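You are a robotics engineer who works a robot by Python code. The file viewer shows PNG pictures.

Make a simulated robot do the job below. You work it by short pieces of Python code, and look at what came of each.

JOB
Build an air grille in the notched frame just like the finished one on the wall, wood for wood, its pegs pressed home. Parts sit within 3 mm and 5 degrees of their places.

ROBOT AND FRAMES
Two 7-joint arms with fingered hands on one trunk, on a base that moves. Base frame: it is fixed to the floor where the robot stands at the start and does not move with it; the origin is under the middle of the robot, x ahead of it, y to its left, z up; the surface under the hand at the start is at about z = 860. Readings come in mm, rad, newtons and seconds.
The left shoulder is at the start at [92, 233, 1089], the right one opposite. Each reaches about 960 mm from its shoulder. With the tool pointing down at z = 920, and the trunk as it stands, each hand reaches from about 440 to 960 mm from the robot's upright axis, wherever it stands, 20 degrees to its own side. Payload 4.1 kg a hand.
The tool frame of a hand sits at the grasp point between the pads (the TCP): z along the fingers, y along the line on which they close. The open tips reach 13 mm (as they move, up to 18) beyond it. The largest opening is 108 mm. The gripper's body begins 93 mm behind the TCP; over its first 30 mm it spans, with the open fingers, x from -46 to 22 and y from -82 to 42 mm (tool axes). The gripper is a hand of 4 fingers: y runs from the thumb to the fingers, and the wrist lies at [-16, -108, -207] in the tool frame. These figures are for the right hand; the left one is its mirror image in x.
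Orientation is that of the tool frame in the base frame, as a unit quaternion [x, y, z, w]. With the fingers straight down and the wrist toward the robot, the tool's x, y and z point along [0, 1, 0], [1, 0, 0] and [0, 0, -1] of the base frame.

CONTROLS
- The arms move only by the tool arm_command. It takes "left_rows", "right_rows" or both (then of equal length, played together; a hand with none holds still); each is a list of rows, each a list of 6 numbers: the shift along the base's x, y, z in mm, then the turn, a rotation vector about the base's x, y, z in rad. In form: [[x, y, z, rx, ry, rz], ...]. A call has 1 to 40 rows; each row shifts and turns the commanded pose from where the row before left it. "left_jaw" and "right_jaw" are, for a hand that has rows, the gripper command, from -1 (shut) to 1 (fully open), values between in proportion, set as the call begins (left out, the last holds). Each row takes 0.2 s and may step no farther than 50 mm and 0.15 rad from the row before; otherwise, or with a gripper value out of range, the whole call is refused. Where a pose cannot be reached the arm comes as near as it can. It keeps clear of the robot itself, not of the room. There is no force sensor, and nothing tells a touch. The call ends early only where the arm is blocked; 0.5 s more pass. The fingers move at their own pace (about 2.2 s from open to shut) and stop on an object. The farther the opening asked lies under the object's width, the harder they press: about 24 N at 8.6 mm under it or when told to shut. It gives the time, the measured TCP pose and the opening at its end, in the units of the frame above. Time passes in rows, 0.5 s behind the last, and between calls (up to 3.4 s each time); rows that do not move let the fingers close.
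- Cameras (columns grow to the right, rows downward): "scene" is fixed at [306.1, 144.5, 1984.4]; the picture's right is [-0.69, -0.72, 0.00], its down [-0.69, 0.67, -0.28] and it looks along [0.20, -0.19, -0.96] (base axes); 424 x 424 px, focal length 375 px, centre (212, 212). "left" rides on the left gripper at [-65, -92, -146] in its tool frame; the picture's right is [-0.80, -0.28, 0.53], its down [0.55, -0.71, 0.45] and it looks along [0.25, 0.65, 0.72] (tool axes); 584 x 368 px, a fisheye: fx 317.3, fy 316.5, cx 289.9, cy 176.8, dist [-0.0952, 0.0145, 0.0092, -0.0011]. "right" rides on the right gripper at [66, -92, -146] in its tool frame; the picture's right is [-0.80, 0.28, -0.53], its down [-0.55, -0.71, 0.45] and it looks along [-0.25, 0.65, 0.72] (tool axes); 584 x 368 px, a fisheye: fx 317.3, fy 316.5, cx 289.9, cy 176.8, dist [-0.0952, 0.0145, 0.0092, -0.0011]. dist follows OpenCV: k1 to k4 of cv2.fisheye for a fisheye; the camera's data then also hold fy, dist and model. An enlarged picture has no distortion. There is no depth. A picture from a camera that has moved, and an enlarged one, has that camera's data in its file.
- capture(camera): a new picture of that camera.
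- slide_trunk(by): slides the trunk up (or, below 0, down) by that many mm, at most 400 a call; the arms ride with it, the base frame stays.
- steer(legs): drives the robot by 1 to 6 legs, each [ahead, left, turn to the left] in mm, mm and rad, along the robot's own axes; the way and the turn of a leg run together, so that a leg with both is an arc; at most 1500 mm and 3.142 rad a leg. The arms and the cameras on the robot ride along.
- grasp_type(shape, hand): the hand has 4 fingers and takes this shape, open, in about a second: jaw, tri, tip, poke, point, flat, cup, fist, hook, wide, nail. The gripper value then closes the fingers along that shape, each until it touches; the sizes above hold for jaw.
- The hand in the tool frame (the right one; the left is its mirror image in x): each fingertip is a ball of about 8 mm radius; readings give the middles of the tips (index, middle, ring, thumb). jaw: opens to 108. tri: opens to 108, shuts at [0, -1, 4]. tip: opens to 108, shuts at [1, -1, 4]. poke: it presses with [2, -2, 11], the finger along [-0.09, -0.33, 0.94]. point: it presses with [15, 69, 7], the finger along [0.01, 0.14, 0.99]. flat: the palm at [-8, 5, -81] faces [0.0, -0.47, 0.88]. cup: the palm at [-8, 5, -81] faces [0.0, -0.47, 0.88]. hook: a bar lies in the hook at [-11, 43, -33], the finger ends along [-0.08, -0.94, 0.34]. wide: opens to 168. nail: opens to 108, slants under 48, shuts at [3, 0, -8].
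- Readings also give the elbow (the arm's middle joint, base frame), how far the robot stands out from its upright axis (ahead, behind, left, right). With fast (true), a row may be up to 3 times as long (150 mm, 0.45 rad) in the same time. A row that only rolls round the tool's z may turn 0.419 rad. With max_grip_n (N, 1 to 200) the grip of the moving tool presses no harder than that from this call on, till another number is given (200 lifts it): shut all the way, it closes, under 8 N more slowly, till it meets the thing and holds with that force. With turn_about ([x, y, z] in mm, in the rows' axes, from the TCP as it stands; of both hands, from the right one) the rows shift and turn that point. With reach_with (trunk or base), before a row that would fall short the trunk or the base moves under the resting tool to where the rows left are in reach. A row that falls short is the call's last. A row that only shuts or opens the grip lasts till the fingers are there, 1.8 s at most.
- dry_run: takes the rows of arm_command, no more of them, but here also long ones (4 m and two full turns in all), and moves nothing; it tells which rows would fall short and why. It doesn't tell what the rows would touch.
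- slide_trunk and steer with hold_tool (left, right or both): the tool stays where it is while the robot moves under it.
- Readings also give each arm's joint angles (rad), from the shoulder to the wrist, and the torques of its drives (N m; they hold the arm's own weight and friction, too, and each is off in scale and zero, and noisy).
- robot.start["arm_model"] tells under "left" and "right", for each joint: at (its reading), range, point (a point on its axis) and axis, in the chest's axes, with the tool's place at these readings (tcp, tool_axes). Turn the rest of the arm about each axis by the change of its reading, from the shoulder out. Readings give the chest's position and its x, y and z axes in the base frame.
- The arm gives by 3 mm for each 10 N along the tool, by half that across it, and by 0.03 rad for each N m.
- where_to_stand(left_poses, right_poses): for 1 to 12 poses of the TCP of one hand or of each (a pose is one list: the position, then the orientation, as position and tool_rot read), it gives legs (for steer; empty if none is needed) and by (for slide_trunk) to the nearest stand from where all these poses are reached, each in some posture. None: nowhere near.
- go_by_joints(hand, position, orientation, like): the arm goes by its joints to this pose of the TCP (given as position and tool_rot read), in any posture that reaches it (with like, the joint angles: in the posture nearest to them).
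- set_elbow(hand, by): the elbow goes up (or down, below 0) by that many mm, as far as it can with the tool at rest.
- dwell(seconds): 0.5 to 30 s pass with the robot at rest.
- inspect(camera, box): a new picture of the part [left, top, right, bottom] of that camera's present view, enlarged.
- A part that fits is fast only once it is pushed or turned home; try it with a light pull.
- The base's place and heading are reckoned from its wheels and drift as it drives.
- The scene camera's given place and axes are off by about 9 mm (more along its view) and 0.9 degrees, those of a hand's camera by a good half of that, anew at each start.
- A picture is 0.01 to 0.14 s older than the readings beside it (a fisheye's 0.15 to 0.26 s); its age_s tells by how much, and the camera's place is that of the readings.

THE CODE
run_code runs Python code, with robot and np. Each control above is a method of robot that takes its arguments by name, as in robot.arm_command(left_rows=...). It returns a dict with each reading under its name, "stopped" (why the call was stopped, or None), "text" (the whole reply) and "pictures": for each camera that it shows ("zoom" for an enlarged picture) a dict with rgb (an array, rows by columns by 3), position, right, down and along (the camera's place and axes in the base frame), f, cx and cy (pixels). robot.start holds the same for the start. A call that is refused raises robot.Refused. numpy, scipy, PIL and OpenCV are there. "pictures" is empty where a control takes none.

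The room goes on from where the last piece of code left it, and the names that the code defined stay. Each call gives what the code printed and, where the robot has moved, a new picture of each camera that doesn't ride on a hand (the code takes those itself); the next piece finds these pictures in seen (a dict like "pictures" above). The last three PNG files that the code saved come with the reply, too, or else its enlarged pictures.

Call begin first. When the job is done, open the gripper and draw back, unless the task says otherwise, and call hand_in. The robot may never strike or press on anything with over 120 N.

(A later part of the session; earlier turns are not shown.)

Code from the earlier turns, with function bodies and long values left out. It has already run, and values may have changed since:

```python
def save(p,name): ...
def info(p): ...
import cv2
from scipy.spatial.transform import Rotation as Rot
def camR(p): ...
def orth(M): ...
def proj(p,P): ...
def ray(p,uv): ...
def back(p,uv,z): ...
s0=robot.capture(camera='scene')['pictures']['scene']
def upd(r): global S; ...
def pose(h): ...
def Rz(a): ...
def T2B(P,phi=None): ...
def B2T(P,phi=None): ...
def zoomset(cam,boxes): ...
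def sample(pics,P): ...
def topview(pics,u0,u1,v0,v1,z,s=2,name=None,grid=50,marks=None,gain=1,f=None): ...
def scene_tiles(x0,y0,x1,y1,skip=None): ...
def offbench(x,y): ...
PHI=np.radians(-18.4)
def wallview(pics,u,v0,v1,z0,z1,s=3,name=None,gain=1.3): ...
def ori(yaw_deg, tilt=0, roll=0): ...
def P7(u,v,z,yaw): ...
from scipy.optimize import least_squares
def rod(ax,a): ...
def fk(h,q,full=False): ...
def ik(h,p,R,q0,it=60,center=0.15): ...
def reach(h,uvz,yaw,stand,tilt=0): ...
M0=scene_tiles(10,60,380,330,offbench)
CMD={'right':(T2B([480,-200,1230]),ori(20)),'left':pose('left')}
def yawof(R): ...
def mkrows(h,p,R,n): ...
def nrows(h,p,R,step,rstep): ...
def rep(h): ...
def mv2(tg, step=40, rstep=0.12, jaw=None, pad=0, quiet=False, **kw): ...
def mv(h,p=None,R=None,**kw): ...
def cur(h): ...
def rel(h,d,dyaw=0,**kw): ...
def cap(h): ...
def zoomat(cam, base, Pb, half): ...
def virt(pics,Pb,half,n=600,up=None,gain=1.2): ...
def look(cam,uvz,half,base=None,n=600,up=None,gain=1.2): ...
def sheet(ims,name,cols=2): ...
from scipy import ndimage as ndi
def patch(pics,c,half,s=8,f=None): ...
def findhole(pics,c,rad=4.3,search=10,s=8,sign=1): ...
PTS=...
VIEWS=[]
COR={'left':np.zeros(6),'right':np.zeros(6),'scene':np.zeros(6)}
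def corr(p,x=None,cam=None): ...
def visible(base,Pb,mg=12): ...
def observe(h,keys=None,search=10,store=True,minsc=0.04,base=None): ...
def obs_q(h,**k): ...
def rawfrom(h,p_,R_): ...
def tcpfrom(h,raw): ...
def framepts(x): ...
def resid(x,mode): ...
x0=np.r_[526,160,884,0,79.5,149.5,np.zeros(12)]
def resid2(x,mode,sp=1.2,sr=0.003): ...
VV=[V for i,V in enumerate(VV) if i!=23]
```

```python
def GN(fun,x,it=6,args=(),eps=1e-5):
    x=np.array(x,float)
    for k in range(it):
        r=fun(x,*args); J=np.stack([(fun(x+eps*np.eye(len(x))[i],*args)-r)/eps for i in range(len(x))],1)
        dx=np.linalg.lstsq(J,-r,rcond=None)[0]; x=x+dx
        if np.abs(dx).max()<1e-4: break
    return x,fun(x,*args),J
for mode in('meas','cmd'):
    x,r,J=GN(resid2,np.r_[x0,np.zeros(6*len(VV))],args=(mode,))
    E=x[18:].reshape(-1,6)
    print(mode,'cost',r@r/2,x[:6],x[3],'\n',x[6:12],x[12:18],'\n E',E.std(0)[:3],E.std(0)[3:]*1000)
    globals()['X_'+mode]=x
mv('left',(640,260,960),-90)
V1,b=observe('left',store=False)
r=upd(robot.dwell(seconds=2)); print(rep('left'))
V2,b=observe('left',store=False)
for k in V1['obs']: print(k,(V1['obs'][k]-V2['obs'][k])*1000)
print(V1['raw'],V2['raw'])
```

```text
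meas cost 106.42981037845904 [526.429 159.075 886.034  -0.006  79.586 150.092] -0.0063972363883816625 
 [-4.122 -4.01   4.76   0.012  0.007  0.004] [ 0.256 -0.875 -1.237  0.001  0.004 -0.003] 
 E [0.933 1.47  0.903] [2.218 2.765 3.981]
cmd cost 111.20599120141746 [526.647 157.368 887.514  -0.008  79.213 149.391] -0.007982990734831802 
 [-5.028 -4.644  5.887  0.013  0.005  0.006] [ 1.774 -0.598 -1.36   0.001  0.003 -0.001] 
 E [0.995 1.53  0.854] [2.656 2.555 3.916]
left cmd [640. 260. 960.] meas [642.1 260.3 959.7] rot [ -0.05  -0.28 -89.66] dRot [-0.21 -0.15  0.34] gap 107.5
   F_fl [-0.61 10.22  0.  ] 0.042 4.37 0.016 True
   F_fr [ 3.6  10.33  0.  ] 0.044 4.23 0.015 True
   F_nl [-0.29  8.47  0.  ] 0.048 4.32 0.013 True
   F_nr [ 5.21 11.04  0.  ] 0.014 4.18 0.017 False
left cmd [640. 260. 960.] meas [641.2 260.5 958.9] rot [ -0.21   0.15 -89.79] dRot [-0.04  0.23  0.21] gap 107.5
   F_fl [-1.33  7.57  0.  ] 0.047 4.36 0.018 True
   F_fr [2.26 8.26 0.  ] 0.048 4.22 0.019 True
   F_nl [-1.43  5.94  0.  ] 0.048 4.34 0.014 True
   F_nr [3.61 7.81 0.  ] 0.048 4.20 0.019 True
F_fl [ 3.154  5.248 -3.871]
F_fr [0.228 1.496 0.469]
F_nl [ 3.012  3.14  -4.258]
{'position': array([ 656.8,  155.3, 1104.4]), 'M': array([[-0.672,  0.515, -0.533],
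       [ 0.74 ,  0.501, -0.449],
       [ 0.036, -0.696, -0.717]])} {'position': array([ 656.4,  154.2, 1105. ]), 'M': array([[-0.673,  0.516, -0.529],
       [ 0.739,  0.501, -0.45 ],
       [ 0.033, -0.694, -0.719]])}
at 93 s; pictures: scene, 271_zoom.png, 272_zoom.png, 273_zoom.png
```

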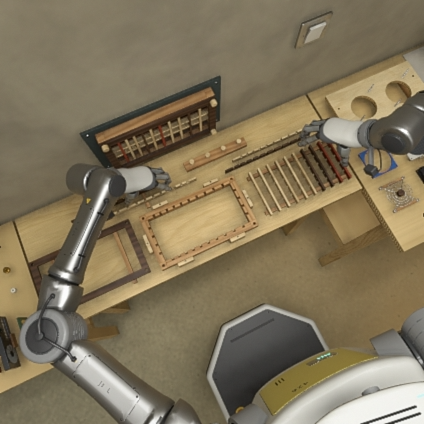

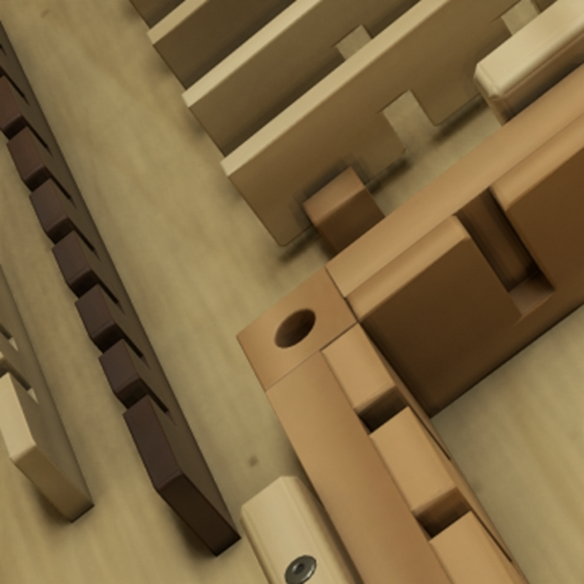

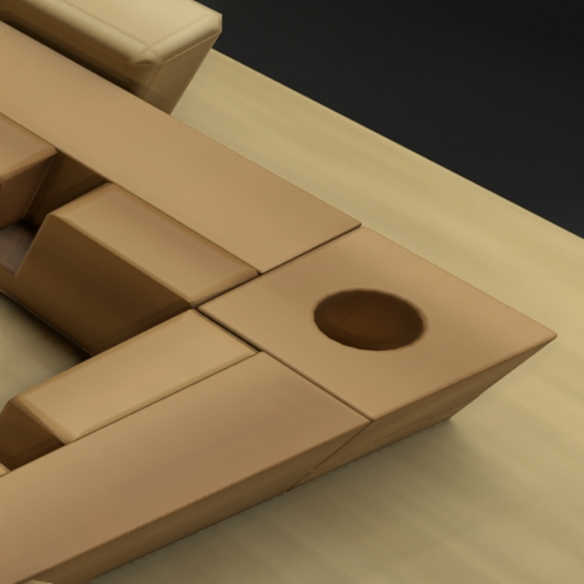

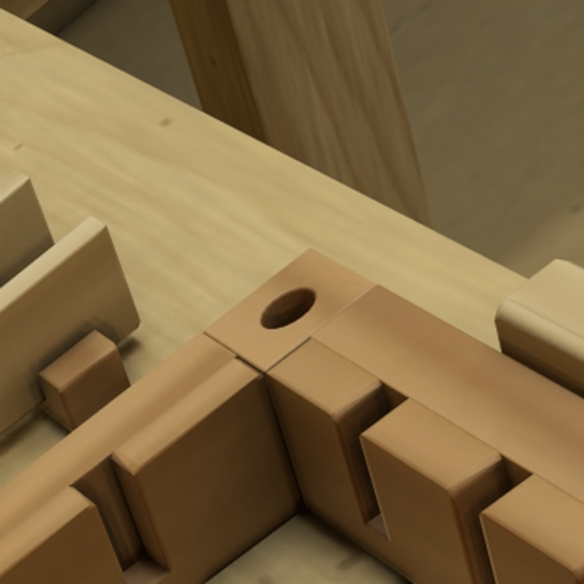

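```python
mv('left',(480,520,1120),ori(-20))
cB=T2B([526.5,158.5,886.]); PHI=PHI-0.007
FC=np.round(B2T(cB),1); print(FC)
HA,HB=79.5,149.9
for k,(a,b) in dict(F_fl=(1,1),F_fr=(1,-1),F_nl=(-1,1),F_nr=(-1,-1)).items(): PTS[k]=FC+[a*HA,b*HB,0]
COR['left']=X_meas[6:12].copy(); COR['right']=X_meas[12:18].copy()
def apply6(p,e):
    # e: shift in bench axes (mm), small turn in camera axes
    q=dict(p); M=Rot.from_rotvec(e[3:]).as_matrix().T@orth(camR(p)); q['position']=np.asarray(p['position'])+T2B(e[:3]); q['right'],q['down'],q['along']=M; return q
def setpose(p,ref):
    q=dict(p)
    for k in('position','right','down','along'): q[k]=ref[k]
    return q
def pnp(base,obs,sp=2,sr=0.005,so=0.04,pts=None):
    pts=pts or PTS; K=list(obs); P=T2B([pts[k] for k in K]); D=np.array([obs[k] for k in K]); M0_=orth(camR(base)); o0=np.asarray(base['position'])
    def f(e):
        M=Rot.from_rotvec(e[3:]).as_matrix().T@M0_; c=(P-o0-T2B(e[:3]))@M.T
        return np.r_[((c-D*(c*D).sum(1)[:,None])/so).ravel(),e[:3]/sp,e[3:]/sr]
    e,r,J=GN(f,np.zeros(6)); return apply6(base,e),e,r[:-6].reshape(-1,3)*so,np.sqrt(np.diag(np.linalg.inv(J.T@J)))
def dirobs(z,P): d=T2B(P)-z['position']; return orth(camR(z))@d/np.linalg.norm(d)
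obs={}
for k in PTS:
    P,sc,r,e,b=findhole(M0,PTS[k]-[0,12,0],search=10); obs[k]=dirobs(M0[0],P); print(P,sc,r)
SCN,e,r,sd=pnp(s0,obs,sp=15,sr=0.02,so=0.03); print(e,r,sd,B2T(SCN['position']))
M0=[setpose(m,SCN) for m in M0]
topview(M0,425,625,160,330,886,7,'a.png',grid=10);topview(M0,425,625,-10,160,886,7,'b.png',grid=10);
```

```text
left cmd [ 480.  520. 1120.] meas [ 483.9  519.1 1116.5] rot [ -0.09   0.07 -19.75] dRot [-0.08  0.08  0.25] gap 107.5
[525.4 162.2 886. ]
[601.085 299.195 886.   ] 0.04882137617756188 4.23789202586623
[602.971   0.792 886.   ] 0.04911872823300026 4.265153797145102
[443.049 298.588 886.   ] 0.04881597537618306 4.34000598970677
[444.571   0.475 886.   ] 0.049297522885542296 4.29445986149721
[ 6.041  3.061  8.538 -0.008 -0.006  0.005] [[ 0.025 -0.014  0.005]
 [-0.041 -0.007  0.002]
 [-0.013  0.006 -0.003]
 [ 0.03   0.015 -0.004]] [0.808 0.867 0.284 0.001 0.001 0.   ] [ 249.238  238.502 1992.938]
at 96 s; pictures: scene, a.png, b.png
```

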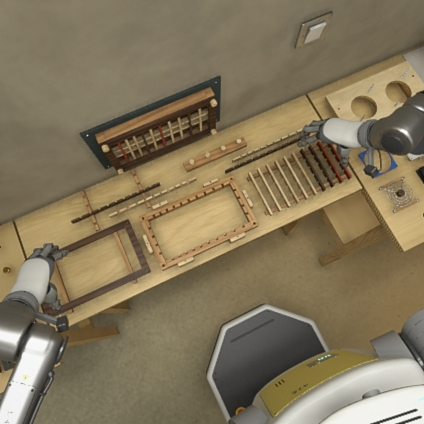

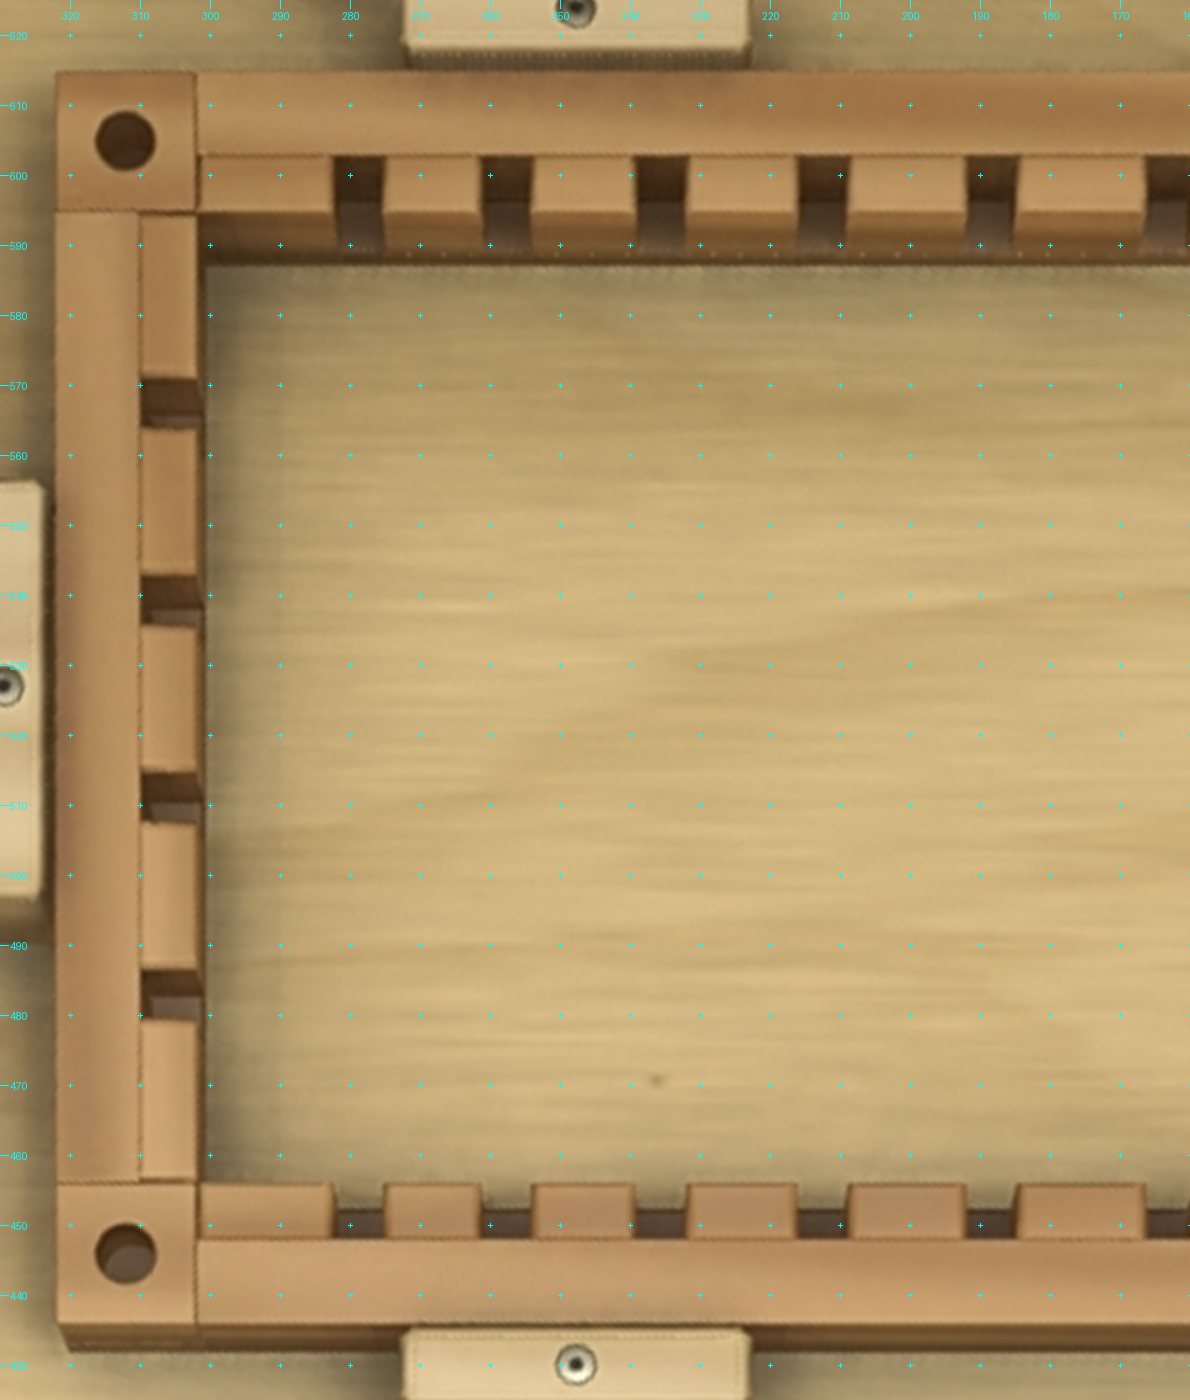

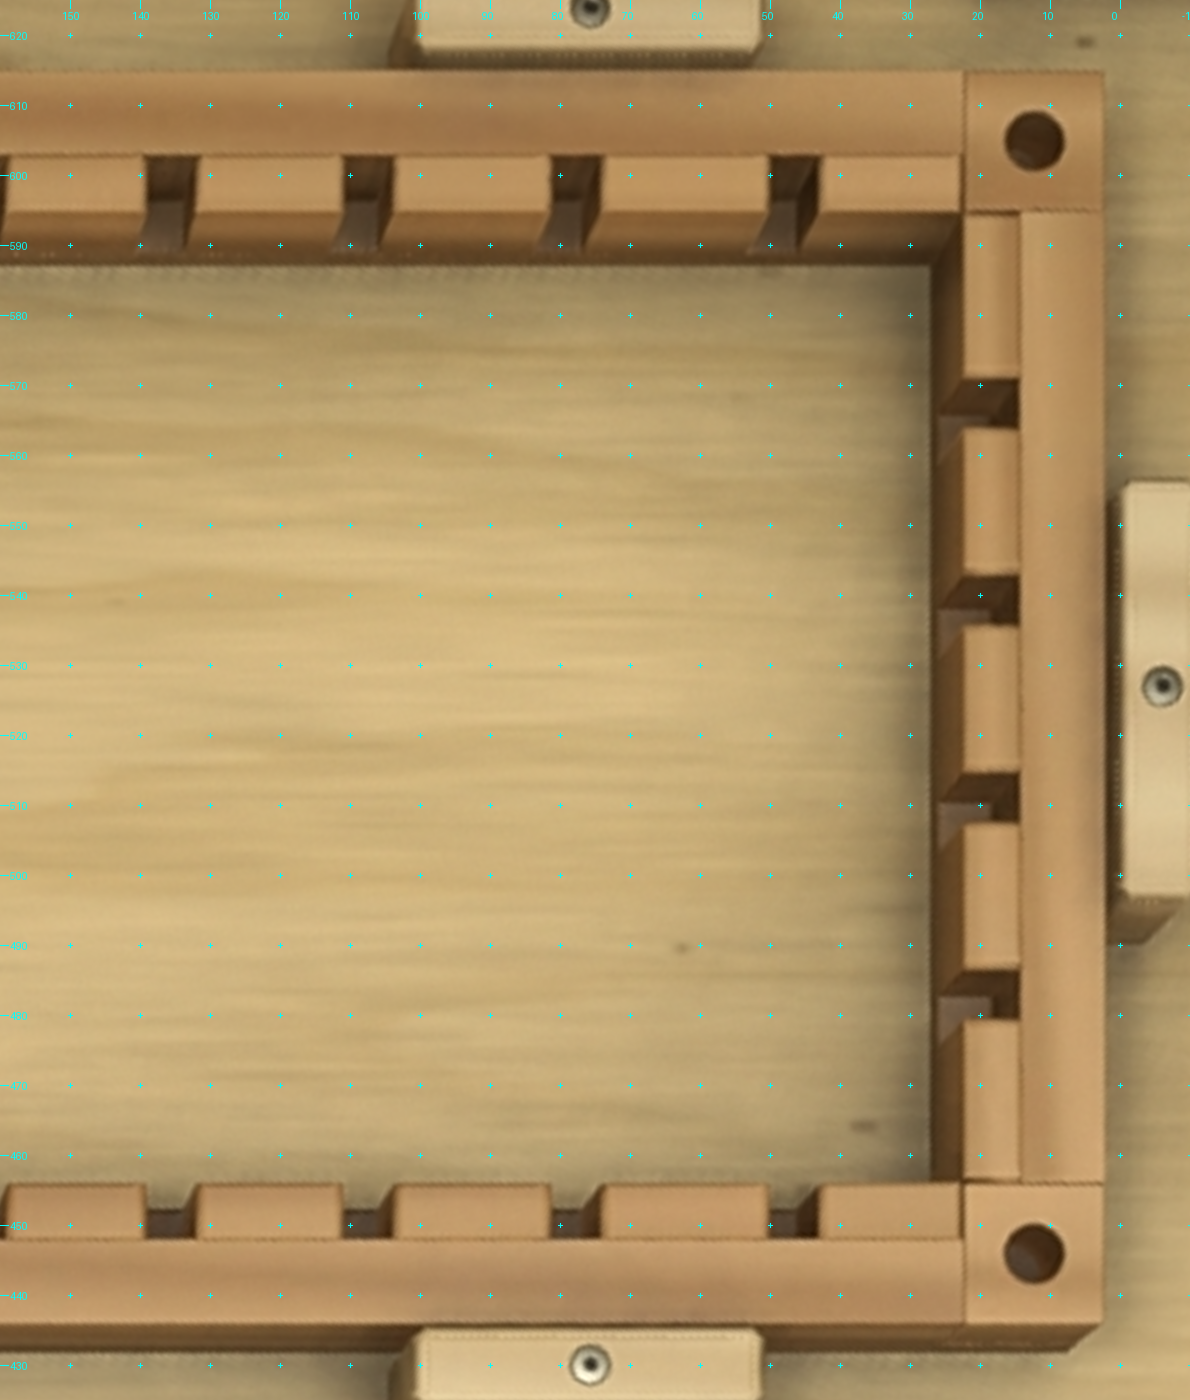

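```python
def profile(pics,P0,P1,wvec,n=None,s=20,nw=9):
    P0=np.array(P0,float);P1=np.array(P1,float); L=np.linalg.norm(P1-P0); t=np.arange(int(L*s))/s
    W=np.linspace(-1,1,nw)[:,None,None]*np.array(wvec,float)
    P=P0+t[None,:,None]*(P1-P0)/L+W
    return t,sample(pics,T2B(P)).astype(float).mean(0)
from scipy.signal import find_peaks
def edges(pics,P0,P1,wvec,thr=8,sig=3):
    t,a=profile(pics,P0,P1,wvec); g=ndi.gaussian_filter1d(a.mean(1),sig,order=1)*20
    pk,_=find_peaks(np.abs(g),height=thr,prominence=thr*0.6); d=(np.array(P1,float)-P0); i=np.abs(d).argmax()
    return [(round(P0[i]+np.sign(d[i])*t[k],2),int(g[k])) for k in pk]
e=edges(M0,(600,300,886),(600,25,886),(1.5,0,0),20); print(e)
ev=np.array([x[0] for x in e]).reshape(-1,2); NV=ev.mean(1); print(NV,ev[:,0]-ev[:,1],np.diff(NV))
e=edges(M0,(450,300,886),(450,25,886),(1,0,0),20); ev=np.array([x[0] for x in e]).reshape(-1,2); print(ev.mean(1),ev[:,0]-ev[:,1])
print(edges(M0,(592,307,886),(459,307,886),(0,1.5,0),20))
print(edges(M0,(592,17,886),(459,17,886),(0,1.5,0),20))
topview(M0,620,740,-340,30,880,3.5,'a.png',grid=20);topview(M0,620,740,100,530,880,3,'b.png',grid=20);topview(M0,430,620,-340,-20,881,4,'c.png',grid=20);
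```

```text
[(np.float64(282.5), -74), (np.float64(275.1), 73), (np.float64(261.4), -80), (np.float64(253.8), 79), (np.float64(239.3), -83), (np.float64(231.75), 78), (np.float64(216.15), -82), (np.float64(208.75), 79), (np.float64(192.1), -78), (np.float64(184.6), 74), (np.float64(166.4), -80), (np.float64(159.05), 82), (np.float64(139.2), -87), (np.float64(131.95), 87), (np.float64(111.05), -90), (np.float64(103.8), 87), (np.float64(81.4), -91), (np.float64(74.2), 90), (np.float64(50.25), -94), (np.float64(43.05), 93)]
[278.8   257.6   235.525 212.45  188.35  162.725 135.575 107.425  77.8    46.65 ] [7.4  7.6  7.55 7.4  7.5  7.35 7.25 7.25 7.2  7.2 ] [-21.2   -22.075 -23.075 -24.1   -25.625 -27.15  -28.15  -29.625 -31.15 ]
Traceback (most recent call last):
  File "code24", line 14, in <module>
    e=edges(M0,(450,300,886),(450,25,886),(1,0,0),20); ev=np.array([x[0] for x in e]).reshape(-1,2); print(ev.mean(1),ev[:,0]-ev[:,1])
                                                          ~~~~~~~~~~~~~~~~~~~~~~~~~~~~~~~~~~~^^^^^^
ValueError: cannot reshape array of size 23 into shape (2)
at 96 s; pictures: none, as the robot has not moved
```

```python
np.set_printoptions(legacy='1.25')
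print(edges(M0,(450,300,886),(450,25,886),(1,0,0),30))
print(edges(M0,(592,307,886),(459,307,886),(0,1.5,0),20))
print(edges(M0,(592,17,886),(459,17,886),(0,1.5,0),20))
topview(M0,620,740,-340,30,880,3.5,'a.png',grid=20);topview(M0,620,740,100,530,880,3,'b.png',grid=20);topview(M0,430,620,-340,-20,881,4,'c.png',grid=20);
```

```text
[(282.7, -55), (275.0, 46), (261.8, -61), (253.95, 48), (239.75, -55), (231.95, 62), (216.6, -62), (208.8, 65), (192.35, -62), (184.75, 78), (166.65, -63), (159.15, 89), (139.5, -73), (132.0, 103), (111.4, -80), (103.85, 91), (81.6, -75), (74.2, 94), (50.45, -76), (46.35, -31), (43.1, 115)]
[(571.1, -73), (565.65, 25), (563.7, 60), (542.9, -79), (537.9, 31), (535.55, 69), (514.75, -93), (510.3, 35), (507.4, 74), (486.6, -97), (482.65, 44), (479.3, 76)]
[(571.05, -97), (563.85, 92), (542.9, -98), (535.7, 89), (514.75, -100), (507.5, 97), (486.6, -101), (479.35, 101)]
at 96 s; pictures: a.png, b.png, c.png
```

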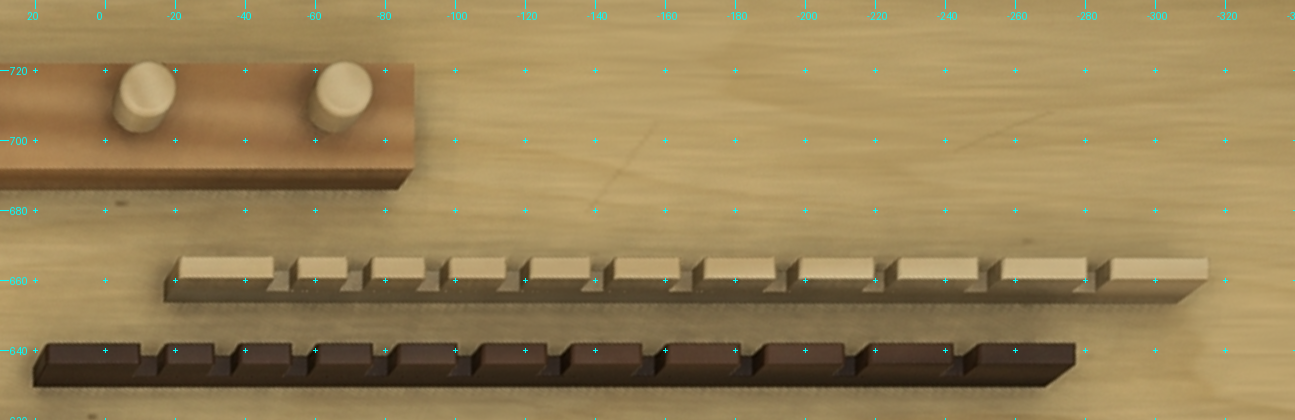

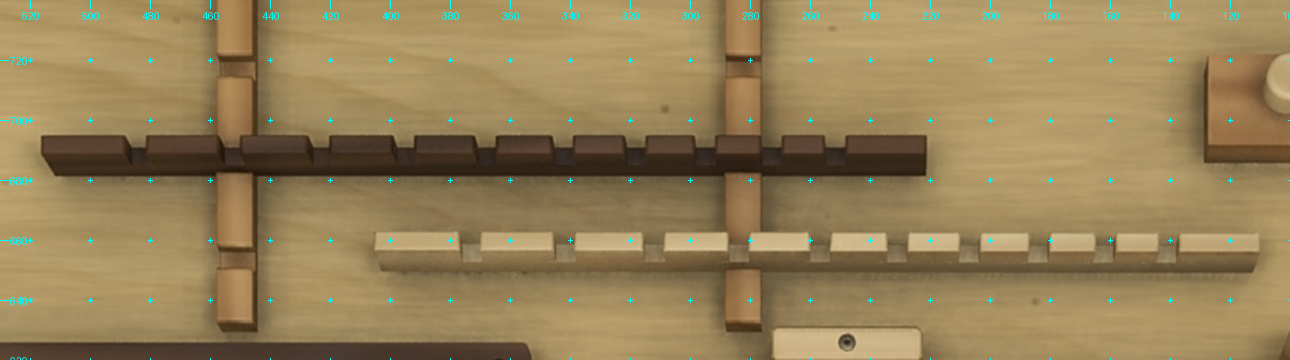

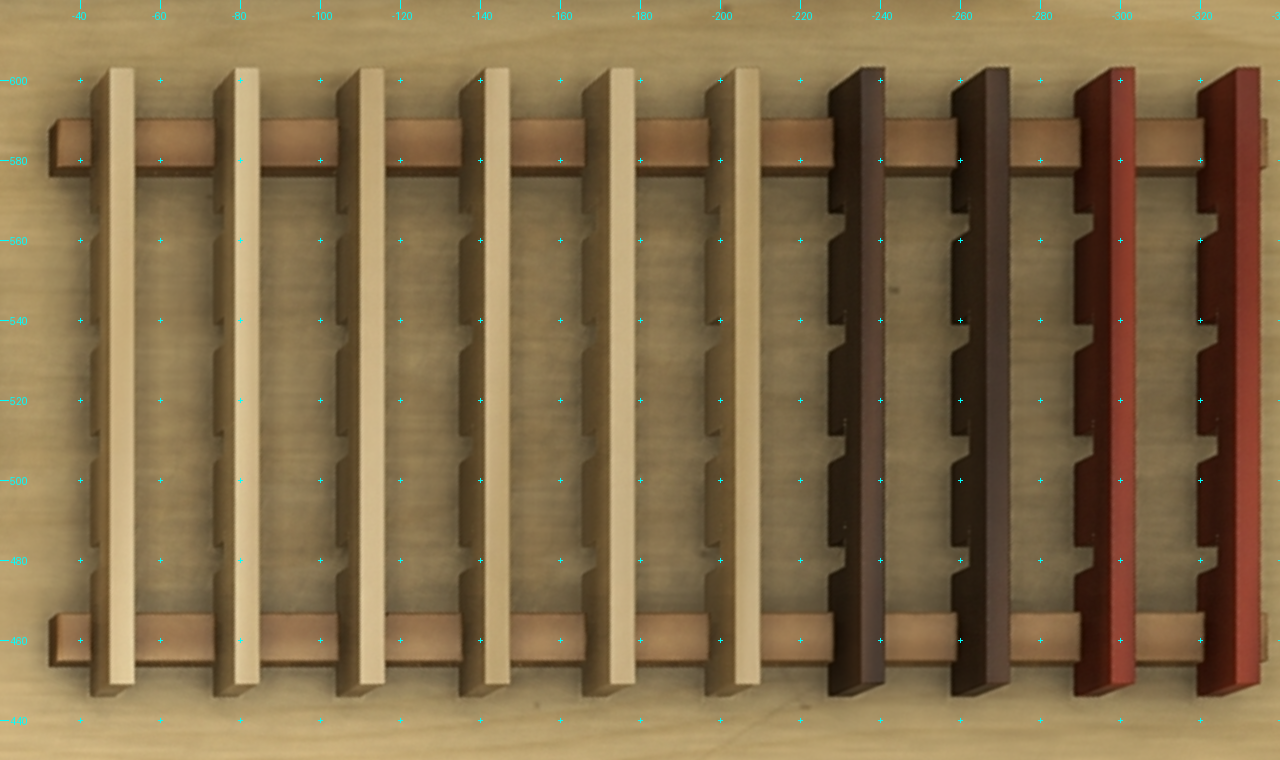

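```python
lib=r'''
NU=525.4+np.array([42.22,14.07,-14.07,-42.22])
NV=np.array([278.85,257.75,235.7,212.55,188.45,162.8,135.65,107.5,77.85,46.7])
ZT=886.0
def mkedges(L,step=1.5,skip=1.0):
    P=[];D=[];N1=[];N2=[];RR=[];ID=[]
    for j,(A,B,n1,n2,r,tag) in enumerate(L):
        A=np.array(A,float);B=np.array(B,float); l=np.linalg.norm(B-A); d=(B-A)/l
        if l<2*skip+0.5: continue
        st=step if l<40 else step*1.5
        n=max(1,int((l-2*skip)/st)+1)
        for t in (np.linspace(skip,l-skip,n) if n>1 else [l/2]):
            P.append(A+t*d);D.append(d);N1.append(n1);N2.append(n2);RR.append(r);ID.append(tag)
    return dict(P=np.array(P),D=np.array(D),N1=np.array(N1,float),N2=np.array(N2,float),r=np.array(RR,float),tag=np.array(ID))
def cat(*Ms): return {k:np.concatenate([m[k] for m in Ms]) for k in('P','D','N1','N2','r','tag')}
def circle(c,rad,n=24,tag='hole',inward=True,r=0):
    th=np.arange(n)*2*np.pi/n; e=np.c_[np.cos(th),np.sin(th),0*th]
    return dict(P=np.array(c)+rad*e,D=np.c_[-np.sin(th),np.cos(th),0*th],N1=np.tile([0,0,1.],(n,1)),N2=-e if inward else e,r=np.full(n,float(r)),tag=np.array([tag]*n))
def barmodel(L,notches,up,axis,T=6.,H=20.,W=6.8,ND=10.,r=0.5):
    ea=np.eye(3)[axis]; et=np.eye(3)[1-axis]; ez=np.eye(3)[2]; ns=sorted(notches)
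    bot=[(-L/2,0)]; top=[(L/2,H)]
    if not up:
        for c in ns: bot+=[(c-W/2,0),(c-W/2,ND),(c+W/2,ND),(c+W/2,0)]
    bot+=[(L/2,0)]
    if up:
        for c in ns[::-1]: top+=[(c+W/2,H),(c+W/2,H-ND),(c-W/2,H-ND),(c-W/2,H)]
    top+=[(-L/2,H)]
    poly=np.array(bot+top); n=len(poly); E=[]
    dirs=[(poly[(i+1)%n]-poly[i])/np.linalg.norm(poly[(i+1)%n]-poly[i]) for i in range(n)]
    nor=[d[1]*ea-d[0]*ez for d in dirs]; P3=[p[0]*ea+p[1]*ez for p in poly]
    for i in range(n):
        a,b=poly[i],poly[(i+1)%n]
        if a[1]==b[1]: tag='top' if a[1]==H else 'bot' if a[1]==0 else 'floor'
        else: tag='end' if abs(a[0])==L/2 else 'wall'
        for sg in(1,-1): E.append((P3[i]+sg*T/2*et,P3[(i+1)%n]+sg*T/2*et,nor[i],sg*et,r,tag))
        d0,d1=dirs[i-1],dirs[i]
        if d0[0]*d1[1]-d0[1]*d1[0]>0: E.append((P3[i]-T/2*et,P3[i]+T/2*et,nor[i-1],nor[i],r,'xend' if abs(a[0])==L/2 else 'xn'))
    M=mkedges(E); B=[]
    def bx(s0,s1,z0,z1): B.append((s0*ea-T/2*et+z0*ez,s1*ea+T/2*et+z1*ez))
    bx(-L/2,L/2,*((0,H-ND) if up else (ND,H)))
    ss=[-L/2]+[c+sg*W/2 for c in ns for sg in(-1,1)]+[L/2]
    for i in range(0,len(ss),2): bx(ss[i],ss[i+1],0,H)
    M['boxes']=np.array(B); M['dims']=(L,T,H,axis); return M
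def framemodel(W=6.8,r=0.5,HF=25.5):
    u0,v0=FC[:2]; a,b=HA+10,HB+10; ai,bi=HA-10,HB-10; z=ZT; Z=[0,0,1]; E=[];B=[]
    for sg in(1,-1):
        E.append(((u0+sg*a,v0-b,z),(u0+sg*a,v0+b,z),Z,[sg,0,0],0.1,'outer'))
        E.append(((u0-a,v0+sg*b,z),(u0+a,v0+sg*b,z),Z,[0,sg,0],0.1,'outer'))
        B.append(((min(u0+sg*a,u0+sg*(ai+8)),v0-b,z-HF),(max(u0+sg*a,u0+sg*(ai+8)),v0+b,z)))
        B.append(((u0-a,min(v0+sg*b,v0+sg*(bi+8)),z-HF),(u0+a,max(v0+sg*b,v0+sg*(bi+8)),z)))
        ss=[v0-bi]+[c+s*W/2 for c in sorted(NV) for s in(-1,1)]+[v0+bi]; x0,x1=u0+sg*ai,u0+sg*(ai+8)
        for i in range(0,len(ss),2):
            E.append(((x0,ss[i],z),(x0,ss[i+1],z),Z,[-sg,0,0],r,'inner')); B.append(((min(x0,x1),ss[i],z-HF),(max(x0,x1),ss[i+1],z)))
            for j,s in((i,-1),(i+1,1)):
                if 0<j<len(ss)-1:
                    k=int(np.abs(NV-ss[j]).argmin())
                    E.append(((x0,ss[j],z),(x1,ss[j],z),Z,[0,s,0],r,'nv%d'%k)); E.append(((x0,ss[j],z),(x0,ss[j],z-19),[-sg,0,0],[0,s,0],r,'wv%d'%k))
        ss=[u0-ai]+[c+s*W/2 for c in sorted(NU) for s in(-1,1)]+[u0+ai]; x0,x1=v0+sg*bi,v0+sg*(bi+8)
        for i in range(0,len(ss),2):
            E.append(((ss[i],x0,z),(ss[i+1],x0,z),Z,[0,-sg,0],r,'inner')); B.append(((ss[i],min(x0,x1),z-HF),(ss[i+1],max(x0,x1),z)))
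            for j,s in((i,-1),(i+1,1)):
                if 0<j<len(ss)-1:
                    k=int(np.abs(NU-ss[j]).argmin())
                    E.append(((ss[j],x0,z),(ss[j],x1,z),Z,[s,0,0],r,'nu%d'%k)); E.append(((ss[j],x0,z),(ss[j],x0,z-19),[0,-sg,0],[s,0,0],r,'wu%d'%k))
    M=cat(mkedges(E,2.0),*[circle(PTS[k],4.3) for k in('F_fl','F_fr','F_nl','F_nr')])
    for vv in(247.7,76.3):
        B.append(((u0+a+.5,vv-24.5,860),(u0+a+12,vv+24.5,891))); B.append(((u0-a-12,vv-24.5,860),(u0-a-.5,vv+24.5,891)))
    for sg in(1,-1): B.append(((495,min(v0+sg*(b+.5),v0+sg*(b+12)),860),(555,max(v0+sg*(b+.5),v0+sg*(b+12)),891)))
    M['boxes']=np.array(B); return M
I6=(np.zeros(3),np.eye(3))
class View:
    # o: camera place in bench axes; M: rows right, down, along in bench axes
    def __init__(s,cam,base,tiles=None):
        s.cam=cam; s.base=base; s.o=B2T(base['position']); s.M=B2T(orth(camR(base))); s.tiles=[]; s.o0=s.o.copy(); s.M0=s.M.copy(); s.pics=[]
        for t in tiles or []: s.add(t)
    def add(s,t):
        s.pics.append(t); s.tiles.append((ndi.gaussian_filter(np.asarray(t['rgb']).astype(np.float32),(0.7,0.7,0)),t['f'],t['cx'],t['cy']))
    def pic(s,p=None):
        q=dict(p or s.base); q['position']=T2B(s.o); q['right'],q['down'],q['along']=T2B(s.M); return q
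    def allpics(s): return [s.pic(p) for p in s.pics]
    def col(s,P):
        c=(P-s.o)@s.M.T; x=c[...,0]/c[...,2]; y=c[...,1]/c[...,2]; out=np.zeros(P.shape[:-1]+(3,),np.float32); best=np.zeros(P.shape[0])
        for im,f,cx,cy in s.tiles:
            u=(f*x+cx).astype(np.float32); v=(f*y+cy).astype(np.float32); H,W=im.shape[:2]
            ok=((u>1)&(u<W-2)&(v>1)&(v<H-2)&(c[...,2]>0)).all(1)&(f>best)
            if ok.any(): out[ok]=cv2.remap(im,u[ok],v[ok],cv2.INTER_LINEAR); best[ok]=f
        return out,best
    def cover(s,P,hp=45,maxn=14):
        # enlarged tiles over the bench points P
        b=s.pic(); H,W=np.asarray(b['rgb']).shape[:2]; uv=proj(b,T2B(P)); c=(P-s.o)@s.M.T
        ok=(uv[:,0]>4)&(uv[:,0]<W-4)&(uv[:,1]>4)&(uv[:,1]<H-4)&(c[:,2]>0.42*np.linalg.norm(c,axis=1))
        if s.cam in HMASK:
            iu=np.clip(uv.astype(int),0,[W-1,H-1]); ok&=~HMASK[s.cam][iu[:,1],iu[:,0]]
        def inside(P):
            c=(P-s.o)@s.M.T; r=np.zeros(len(P),bool)
            for im,f,cx,cy in s.tiles:
                u=f*c[:,0]/c[:,2]+cx; v=f*c[:,1]/c[:,2]+cy; r|=(u>25)&(u<im.shape[1]-25)&(v>25)&(v<im.shape[0]-25)
            return r
        for n in range(maxn):
            ok&=~inside(P)
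            if ok.sum()<3: break
            U=uv[ok]; cen=U[::max(1,len(U)//150)]; cen=np.r_[cen,(cen[:,None]+cen[None,::7]).reshape(-1,2)/2]
            cnt=(np.abs(U[None]-cen[:,None]).max(2)<hp*0.85); q=cnt[cnt.sum(1).argmax()]; cc=(U[q].min(0)+U[q].max(0))/2
            box=[max(0,cc[0]-hp),max(0,cc[1]-hp),min(W,cc[0]+hp),min(H,cc[1]+hp)]
            s.add(robot.inspect(camera=s.cam,box=[float(x) for x in box])['pictures']['zoom']); ok[np.where(ok)[0][q]]=False
HMASK={}
def blocked(o,P,occ):
    out=np.zeros(len(P),bool)
    for M,(t,R) in occ:
        oo=(o-t)@R; d=(P-t)@R-oo; L=np.linalg.norm(d,axis=1); d=d/L[:,None]; d=np.where(np.abs(d)<1e-9,1e-9,d)
        lo=(M['boxes'][None,:,0]+.15-oo)/d[:,None]; hi=(M['boxes'][None,:,1]-.15-oo)/d[:,None]
        tn=np.minimum(lo,hi).max(2); tf=np.maximum(lo,hi).min(2); out|=((tn<tf)&(tn<L[:,None]-0.8)).any(1)
    return out
def visedges(V,M,ps,occ=(),sel=None):
    t,R=ps; P=M['P']@R.T+t; D=M['D']@R.T; N1=M['N1']@R.T; N2=M['N2']@R.T; r=M['r'][:,None]
    w=V.o-P; dist=np.linalg.norm(w,axis=1); w/=dist[:,None]; f1=(N1*w).sum(1); f2=(N2*w).sum(1)
    m=np.cross(D,w); sn=np.linalg.norm(m,axis=1); m/=sn[:,None]+1e-9; m*=np.sign((m*(N1+N2)).sum(1)+1e-9)[:,None]
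    sil=(f1*f2<0); ok=(np.maximum(f1,f2)>0.12)&(sn>0.3)&(sil|(np.minimum(f1,f2)>0.12))
    if sel is not None: ok&=sel
    P0=P; P=P-r*(N1+N2)+r*np.where(sil[:,None],m,(N1+N2)/np.sqrt(2))
    i=np.where(ok)[0]; b=blocked(V.o,P0[i],[(M,ps)]+list(occ))
    if len(occ): b|=blocked(V.o,P0[i]+.9*m[i],occ)|blocked(V.o,P0[i]-.9*m[i],occ)
    i=i[~b]; return i,P[i],m[i],sil[i],dist[i]
def iswood(c): return (c[...,0]>1.02*c[...,1])&(c[...,0]>1.12*c[...,2])
def measure(V,M,ps,w,occ=(),sel=None,thr=0.10):
    i,P,m,sil,dist=visedges(V,M,ps,occ,sel)
    if len(i)==0: return i,P,m,np.zeros(0),np.zeros(0),sil
    dt=0.08; n=int((w+0.7)/dt); t=np.arange(-n,n+1)*dt
    C,f=V.col(P[:,None]+t[None,:,None]*m[:,None]); C=ndi.gaussian_filter1d(C,1.5,axis=1)
    G=np.linalg.norm(np.gradient(C,axis=1),axis=2)/dt/(C.mean((1,2))[:,None]+25)
    Gw=G*np.exp(-0.5*(t/(w*0.9))**2)*(np.abs(t)<=w); k=Gw.argmax(1); ar=np.arange(len(i)); g=G[ar,k]
    near=np.abs(t[None]-t[k][:,None])<0.55; W_=np.maximum(G-0.6*g[:,None],0)*near; ts=(W_*t).sum(1)/(W_.sum(1)+1e-9)
    wood=iswood(C[ar,np.clip(k-7,0,2*n)])&iswood(C[ar,np.clip(k+7,0,2*n)])
    ok=(f>0)&(g>thr)&wood&(np.abs(t[k])<w-dt)
    wt=np.minimum(g/0.35,1)*np.minimum(1,(f/dist)/4)**.5
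    return i[ok],P[ok],m[ok],ts[ok],wt[ok],sil[ok]
def solve6(P,m,ts,wt,c,prior,x0,sc,so=0.25):
    A=np.c_[m,np.cross(P-c,m)]; x=np.zeros(6); w=wt.copy()
    for j in range(8):
        Hh=(A*(w**2/so**2)[:,None]).T@A+np.diag(1/prior**2); x=np.linalg.solve(Hh,(A*(w**2/so**2)[:,None]).T@ts-x0/prior**2)
        res=ts-A@x; w=wt/np.sqrt(1+(res/sc)**2)*(np.abs(res)<5*sc)
    return x,res,np.linalg.inv(Hh)
def rv(x): return Rot.from_rotvec(x).as_matrix()
def fitpart(Vs,M,ps,ws=(2.0,1.2,0.8,0.6),occ=(),prior=(3,3,3,.03,.03,.03),sel=None,verbose=True):
    t,R=ps; t0,R0_=ps; prior=np.array(prior,float)
    for w in ws:
        o=[measure(V,M,(t,R),w,occ,sel) for V in Vs]; P,m,ts,wt=[np.concatenate([a[j] for a in o]) for j in(1,2,3,4)]
        x,res,cov=solve6(P,m,ts,wt,t,prior,np.r_[t-t0,Rot.from_matrix(R@R0_.T).as_rotvec()],max(0.15,w/4)); t=t+x[:3]; R=rv(x[3:])@R
    if verbose: print('  fit n',[len(a[0]) for a in o],'med %.3f'%np.median(np.abs(res)),'sd',np.round(np.sqrt(np.diag(cov))*[1,1,1,57.3,57.3,57.3],2))
    return t,R
def camfit(V,objs,ws=(1.2,0.8,0.6),occ=(),prior=(1.5,1.5,1.5,.005,.005,.005),verbose=True):
    prior=np.array(prior,float)
    for w in ws:
        o=[measure(V,M,ps,w,[(a,b) for a,b,_ in objs if a is not M or b is not ps]+list(occ),sel) for M,ps,sel in objs]; P,m,ts,wt=[np.concatenate([a[j] for a in o]) for j in(1,2,3,4)]
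        x,res,cov=solve6(P,-m,ts,wt,V.o,prior,np.r_[V.o-V.o0,Rot.from_matrix(V.M.T@V.M0).as_rotvec()],max(0.12,w/4)); V.o=V.o+x[:3]; V.M=V.M@rv(x[3:]).T
    V.cov=cov; V.med=np.median(np.abs(res)); V.n=len(res)
    if verbose: print('  cam',V.cam,'n',len(res),'med %.3f'%V.med,'d',np.round(V.o-V.o0,1),np.round(np.degrees(Rot.from_matrix(V.M.T@V.M0).as_rotvec()),2),'sd',np.round(np.sqrt(np.diag(cov))[:3],2))
def coarse(V,M,ps,occ=(),sel=None,w=5.0):
    # shift across the line of sight that best lays the model on the picture's edges
    i,P,m,sil,dist=visedges(V,M,ps,occ,sel); dt=0.2; n=int(1.5*w/dt)+2; t=np.arange(-n,n+1)*dt
    C,f=V.col(P[:,None]+t[None,:,None]*m[:,None]); ok=f>0; P,m,C=P[ok],m[ok],C[ok]
    G=np.linalg.norm(np.gradient(C,axis=1),axis=2)/dt/(C.mean(2)+25); wood=ndi.minimum_filter1d(iswood(C).astype(np.uint8),7,axis=1)
    G=ndi.gaussian_filter1d(np.minimum(G,0.35)*wood,2.0,axis=1)
    a=P[G.max(1)>0.05].mean(0)-V.o; a/=np.linalg.norm(a); e1=np.cross(a,[0.3,0.9,0.1]); e1/=np.linalg.norm(e1); e2=np.cross(a,e1)
    g=np.arange(-w,w+.01,0.25); X,Y=np.meshgrid(g,g); Dd=X.reshape(-1,1)*e1+Y.reshape(-1,1)*e2
    k=np.clip(np.round((Dd@m.T)/dt).astype(int)+n,0,2*n); sc=G[np.arange(len(P))[None],k].sum(1); return Dd[sc.argmax()]
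def overlay(V,objs,c,half,n=600,up=None,occ=(),gain=1.25):
    v=virt(V.allpics(),T2B(c),half,n,up,gain); im=v['rgb'].copy()
    for k,(M,ps) in enumerate(objs):
        i,P,m,sil,d=visedges(V,M,ps,[o for j,o in enumerate(objs) if j!=k]+list(occ))
        for u in proj(v,T2B(P)):
            if 0<=u[0]<n and 0<=u[1]<n: cv2.circle(im,(int(u[0]*16),int(u[1]*16)),16,[(0,255,255),(255,0,255),(0,255,0)][min(k,2)],-1,cv2.LINE_AA,4)
    return im
def pstr(ps): return '%s rot %s'%(np.round(ps[0],2),np.round(np.degrees(Rot.from_matrix(ps[1]).as_rotvec()),2))
'''
open('lib1.py','w').write(lib); exec(lib)
FM=framemodel(); LB=barmodel(294.8,NV-FC[1],True,1); SL=barmodel(154,NU-FC[0],False,0)
VS0=View('scene',SCN,M0); camfit(VS0,[(FM,I6,None)],prior=(3,3,3,.004,.004,.004))
def tagres(V,M,ps,occ=()):
    i,P,m,ts,wt,sil=measure(V,M,ps,0.7,occ); tg=np.array([t.rstrip('0123456789') for t in M['tag'][i]])
    print('  ',' '.join('%s%s:%.2f(%d)'%(t,'S' if s else 'C',np.median(ts[(tg==t)&(sil==s)]),((tg==t)&(sil==s)).sum()) for t in np.unique(tg) for s in(True,False) if ((tg==t)&(sil==s)).sum()>1))
tagres(VS0,FM,I6)
sheet([overlay(VS0,[(FM,I6)],c,45,up=T2B([1,0,0])) for c in[(580,280,886),(470,40,886)]],'a.png')
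```

```text
cam scene n 863 med 0.096 d [-0.9 -1.   0.2] [ 0.05 -0.04  0.01] sd [1.22 1.53 0.47]
   holeS:0.03(48) holeC:-0.01(33) innerS:0.36(101) innerC:0.05(153) nuS:-0.34(32) nuC:-0.03(32) nvS:-0.22(72) nvC:-0.20(16) outerS:0.03(212) outerC:-0.01(73) wuS:0.02(15) wuC:0.17(17) wvS:0.06(41) wvC:-0.14(18)
at 96 s; pictures: a.png
```

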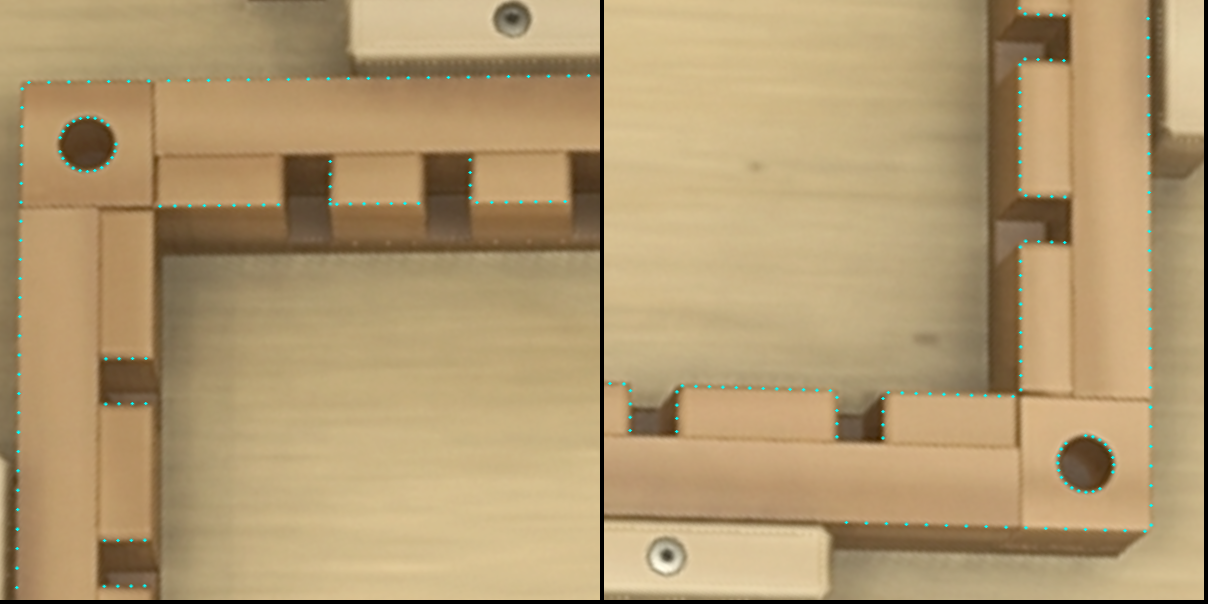

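```python
lib2=r'''
def settle(t=1.0): upd(robot.dwell(seconds=t))
def newview(h):
    if h=='scene':
        b=setpose(robot.capture(camera='scene')['pictures']['scene'],VS0.pic())
    else: b=corr(cap(h))
    V=View(h,b); V.tcp=None if h=='scene' else (cur(h),CMD[h][1]); V.meas=None if h=='scene' else pose(h)
    a=cv2.GaussianBlur(np.asarray(b['rgb']).astype(np.float32),(0,0),1.5); HMASK[h]=ndi.binary_erosion(~iswood(a),iterations=1)
    return V
def holes_pnp(V,keys=('F_fl','F_fr','F_nl','F_nr'),search=7,verbose=True):
    obs={}
    for k in keys:
        c=PTS[k]; V.cover(c+np.array([[0,0,0],[8,8,0],[8,-8,0],[-8,8,0],[-8,-8,0.]]),hp=42,maxn=1)
        if not V.tiles: continue
        pics=V.allpics(); P,sc,r,e,b=findhole(pics,c,search=search)
        if sc>0.038 and e<0.06 and abs(r-4.3)<0.3: obs[k]=dirobs(pics[0],P)
    V.obs=obs
    if obs:
        q,e,r,sd=pnp(V.pic(),obs,sp=1.5,sr=0.005,so=0.06); V.o=B2T(q['position']); V.M=B2T(orth(camR(q)))
    if verbose: print('  holes',list(obs))
    return obs
FSEL=None
def getview(h,occ=(),hp=55,sel=None,extra=None,verbose=True):
    V=newview(h); holes_pnp(V,verbose=verbose)
    if extra is not None: V.cover(extra,hp=48)
    i,P,m,sil,d=visedges(V,FM,I6,occ,sel); V.cover(P,hp=hp,maxn=8)
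    camfit(V,[(FM,I6,sel)],ws=(1.5,1.0,0.7,0.6),occ=occ,verbose=verbose); return V
def partpts(V,M,ps,occ=()): return visedges(V,M,ps,occ)[1]
'''
open('lib2.py','w').write(lib2); exec(lib2)
mv('right',(600,-60,960),45); settle()
V1=getview('right'); tagres(V1,FM,I6); save(V1.base,'a.png')
sheet([overlay(V1,[(FM,I6)],c,40) for c in[(580,40,880),(470,40,886)]],'b.png')
```

```text
right cmd [600. -60. 960.] meas [598.  -56.8 961.4] rot [ 0.01  0.42 44.95] dRot [-0.15  0.39 -0.05] gap 107.8
  holes ['F_fr', 'F_nr']
  cam right n 1087 med 0.102 d [-0.2 -0.9  0.2] [-0.03 -0.05 -0.01] sd [0.16 0.07 0.1 ]
   holeS:0.05(48) holeC:-0.05(42) innerS:0.33(52) innerC:0.04(170) nuS:-0.08(31) nuC:0.06(16) nvS:-0.20(80) nvC:-0.11(80) outerS:0.13(264) outerC:-0.03(40) wuS:-0.01(54) wuC:0.27(15) wvS:0.09(97) wvC:-0.01(95)
at 99 s; pictures: scene, a.png, b.png
```

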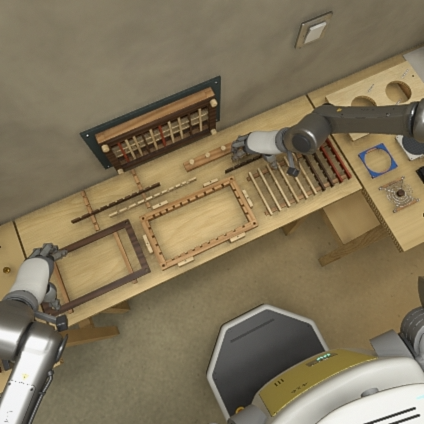

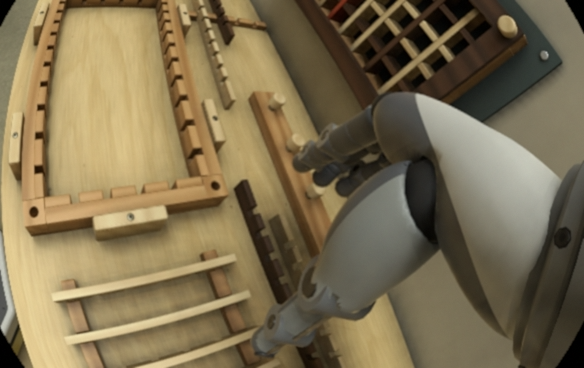

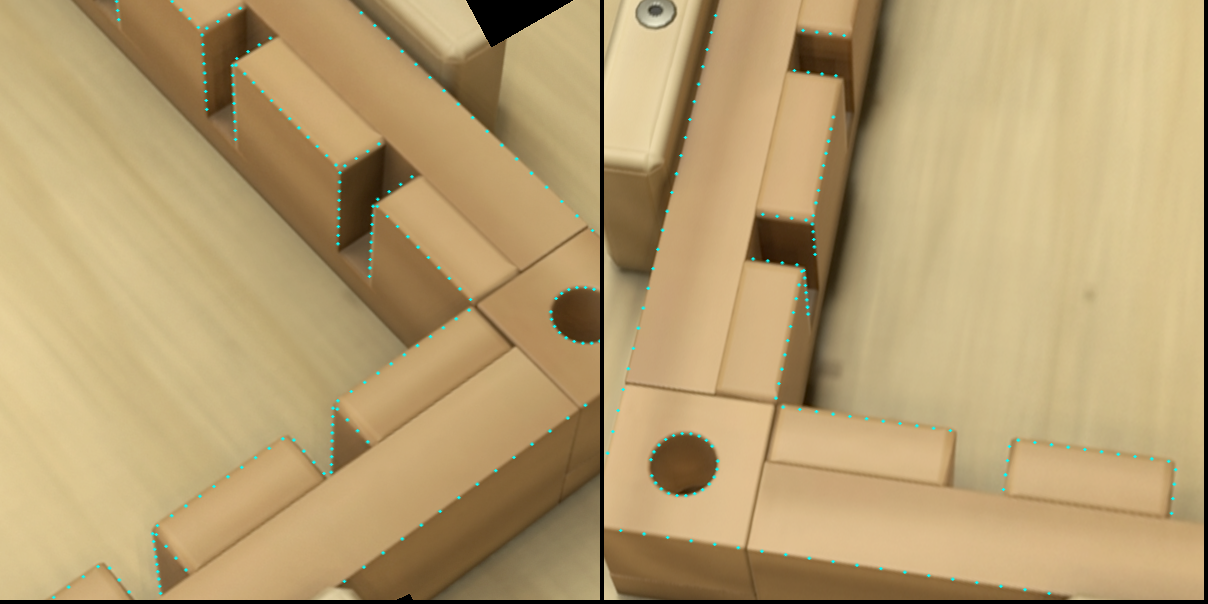

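```python
def fixFM():
    global FM
    FM=framemodel(); tg=np.array([t.rstrip('0123456789') for t in FM['tag']])
    FM['r'][tg=='inner']=0.0; FM['P'][tg=='inner']+=0.05*FM['N2'][tg=='inner']; FM['r'][tg=='outer']=0.0
    FM['r'][(tg=='nu')|(tg=='nv')]=0.85; FM['r'][(tg=='wu')|(tg=='wv')]=0.3; FM['tg']=tg
fixFM()
for V in(VS0,V1): camfit(V,[(FM,I6,None)],ws=(0.7,0.6),prior=(3,3,3,.004,.004,.004)); tagres(V,FM,I6)
E3=np.eye(3)
ps=(np.array([526,-50.5,861.]),E3); V1.cover(partpts(V1,SL,ps),hp=40)
ps=fitpart([V1,VS0],SL,ps); print(pstr(ps)); tagres(V1,SL,ps); tagres(VS0,SL,ps); psS=ps
ps=(np.array([639,-130,860.5]),E3); V1.cover(partpts(V1,LB,ps),hp=40)
ps=fitpart([V1,VS0],LB,ps); print(pstr(ps)); tagres(V1,LB,ps); tagres(VS0,LB,ps); psL=ps
sheet([overlay(V1,[(SL,psS)],(470,-50,870),35),overlay(V1,[(SL,psS)],(580,-50,870),35),overlay(V1,[(LB,psL)],(639,-10,870),35),overlay(VS0,[(LB,psL)],(639,-250,870),35)],'a.png')
```

```text
cam scene n 860 med 0.090 d [-0.7 -0.9  0. ] [ 0.05 -0.03  0.01] sd [1.2  1.51 0.47]
   holeS:-0.03(48) holeC:0.04(33) innerS:0.23(100) innerC:-0.04(153) nuS:-0.31(32) nuC:0.08(32) nvS:-0.22(71) nvC:-0.08(16) outerS:-0.02(212) outerC:-0.01(73) wuS:-0.09(16) wuC:0.18(16) wvS:0.03(42) wvC:-0.15(18)
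  cam right n 1086 med 0.086 d [-0.2 -0.9  0.1] [-0.03 -0.06 -0.  ] sd [0.15 0.06 0.1 ]
   holeS:0.02(48) holeC:-0.04(42) innerS:0.11(52) innerC:-0.01(171) nuS:-0.06(31) nuC:0.17(16) nvS:-0.10(80) nvC:-0.12(80) outerS:0.08(262) outerC:-0.05(40) wuS:-0.05(54) wuC:0.26(14) wvS:0.08(97) wvC:0.00(95)
  fit n [75, 307] med 0.078 sd [0.08 0.06 0.12 0.19 0.13 0.03]
[525.49 -49.54 863.75] rot [ 0.13  0.04 -0.02]
   topS:-0.00(68) xendS:-0.04(6)
   botS:0.00(78) endS:0.05(24) endC:-0.41(3) floorS:-0.04(14) topS:0.14(68) topC:0.09(68) wallS:0.18(20) wallC:-0.31(19) xendS:-0.18(6) xendC:0.05(3) xnS:-0.01(4)
  fit n [370, 752] med 0.090 sd [0.04 0.03 0.09 0.05 0.11 0.02]
[ 639.06 -130.39  859.95] rot [0.02 0.53 0.01]
   botS:0.07(71) endS:0.07(13) floorS:0.11(16) floorC:0.13(21) topS:0.23(72) topC:0.04(70) wallS:0.13(53) wallC:-0.22(22) xendS:-0.21(3) xnS:0.06(17) xnC:-0.03(12)
   botS:-0.04(131) endS:-0.00(26) endC:0.28(12) floorS:0.06(23) floorC:0.03(40) topS:0.05(141) topC:0.14(141) wallS:0.04(117) wallC:-0.04(59) xendS:-0.23(6) xendC:0.39(3) xnS:-0.08(29) xnC:0.09(29)
at 99 s; pictures: a.png
```

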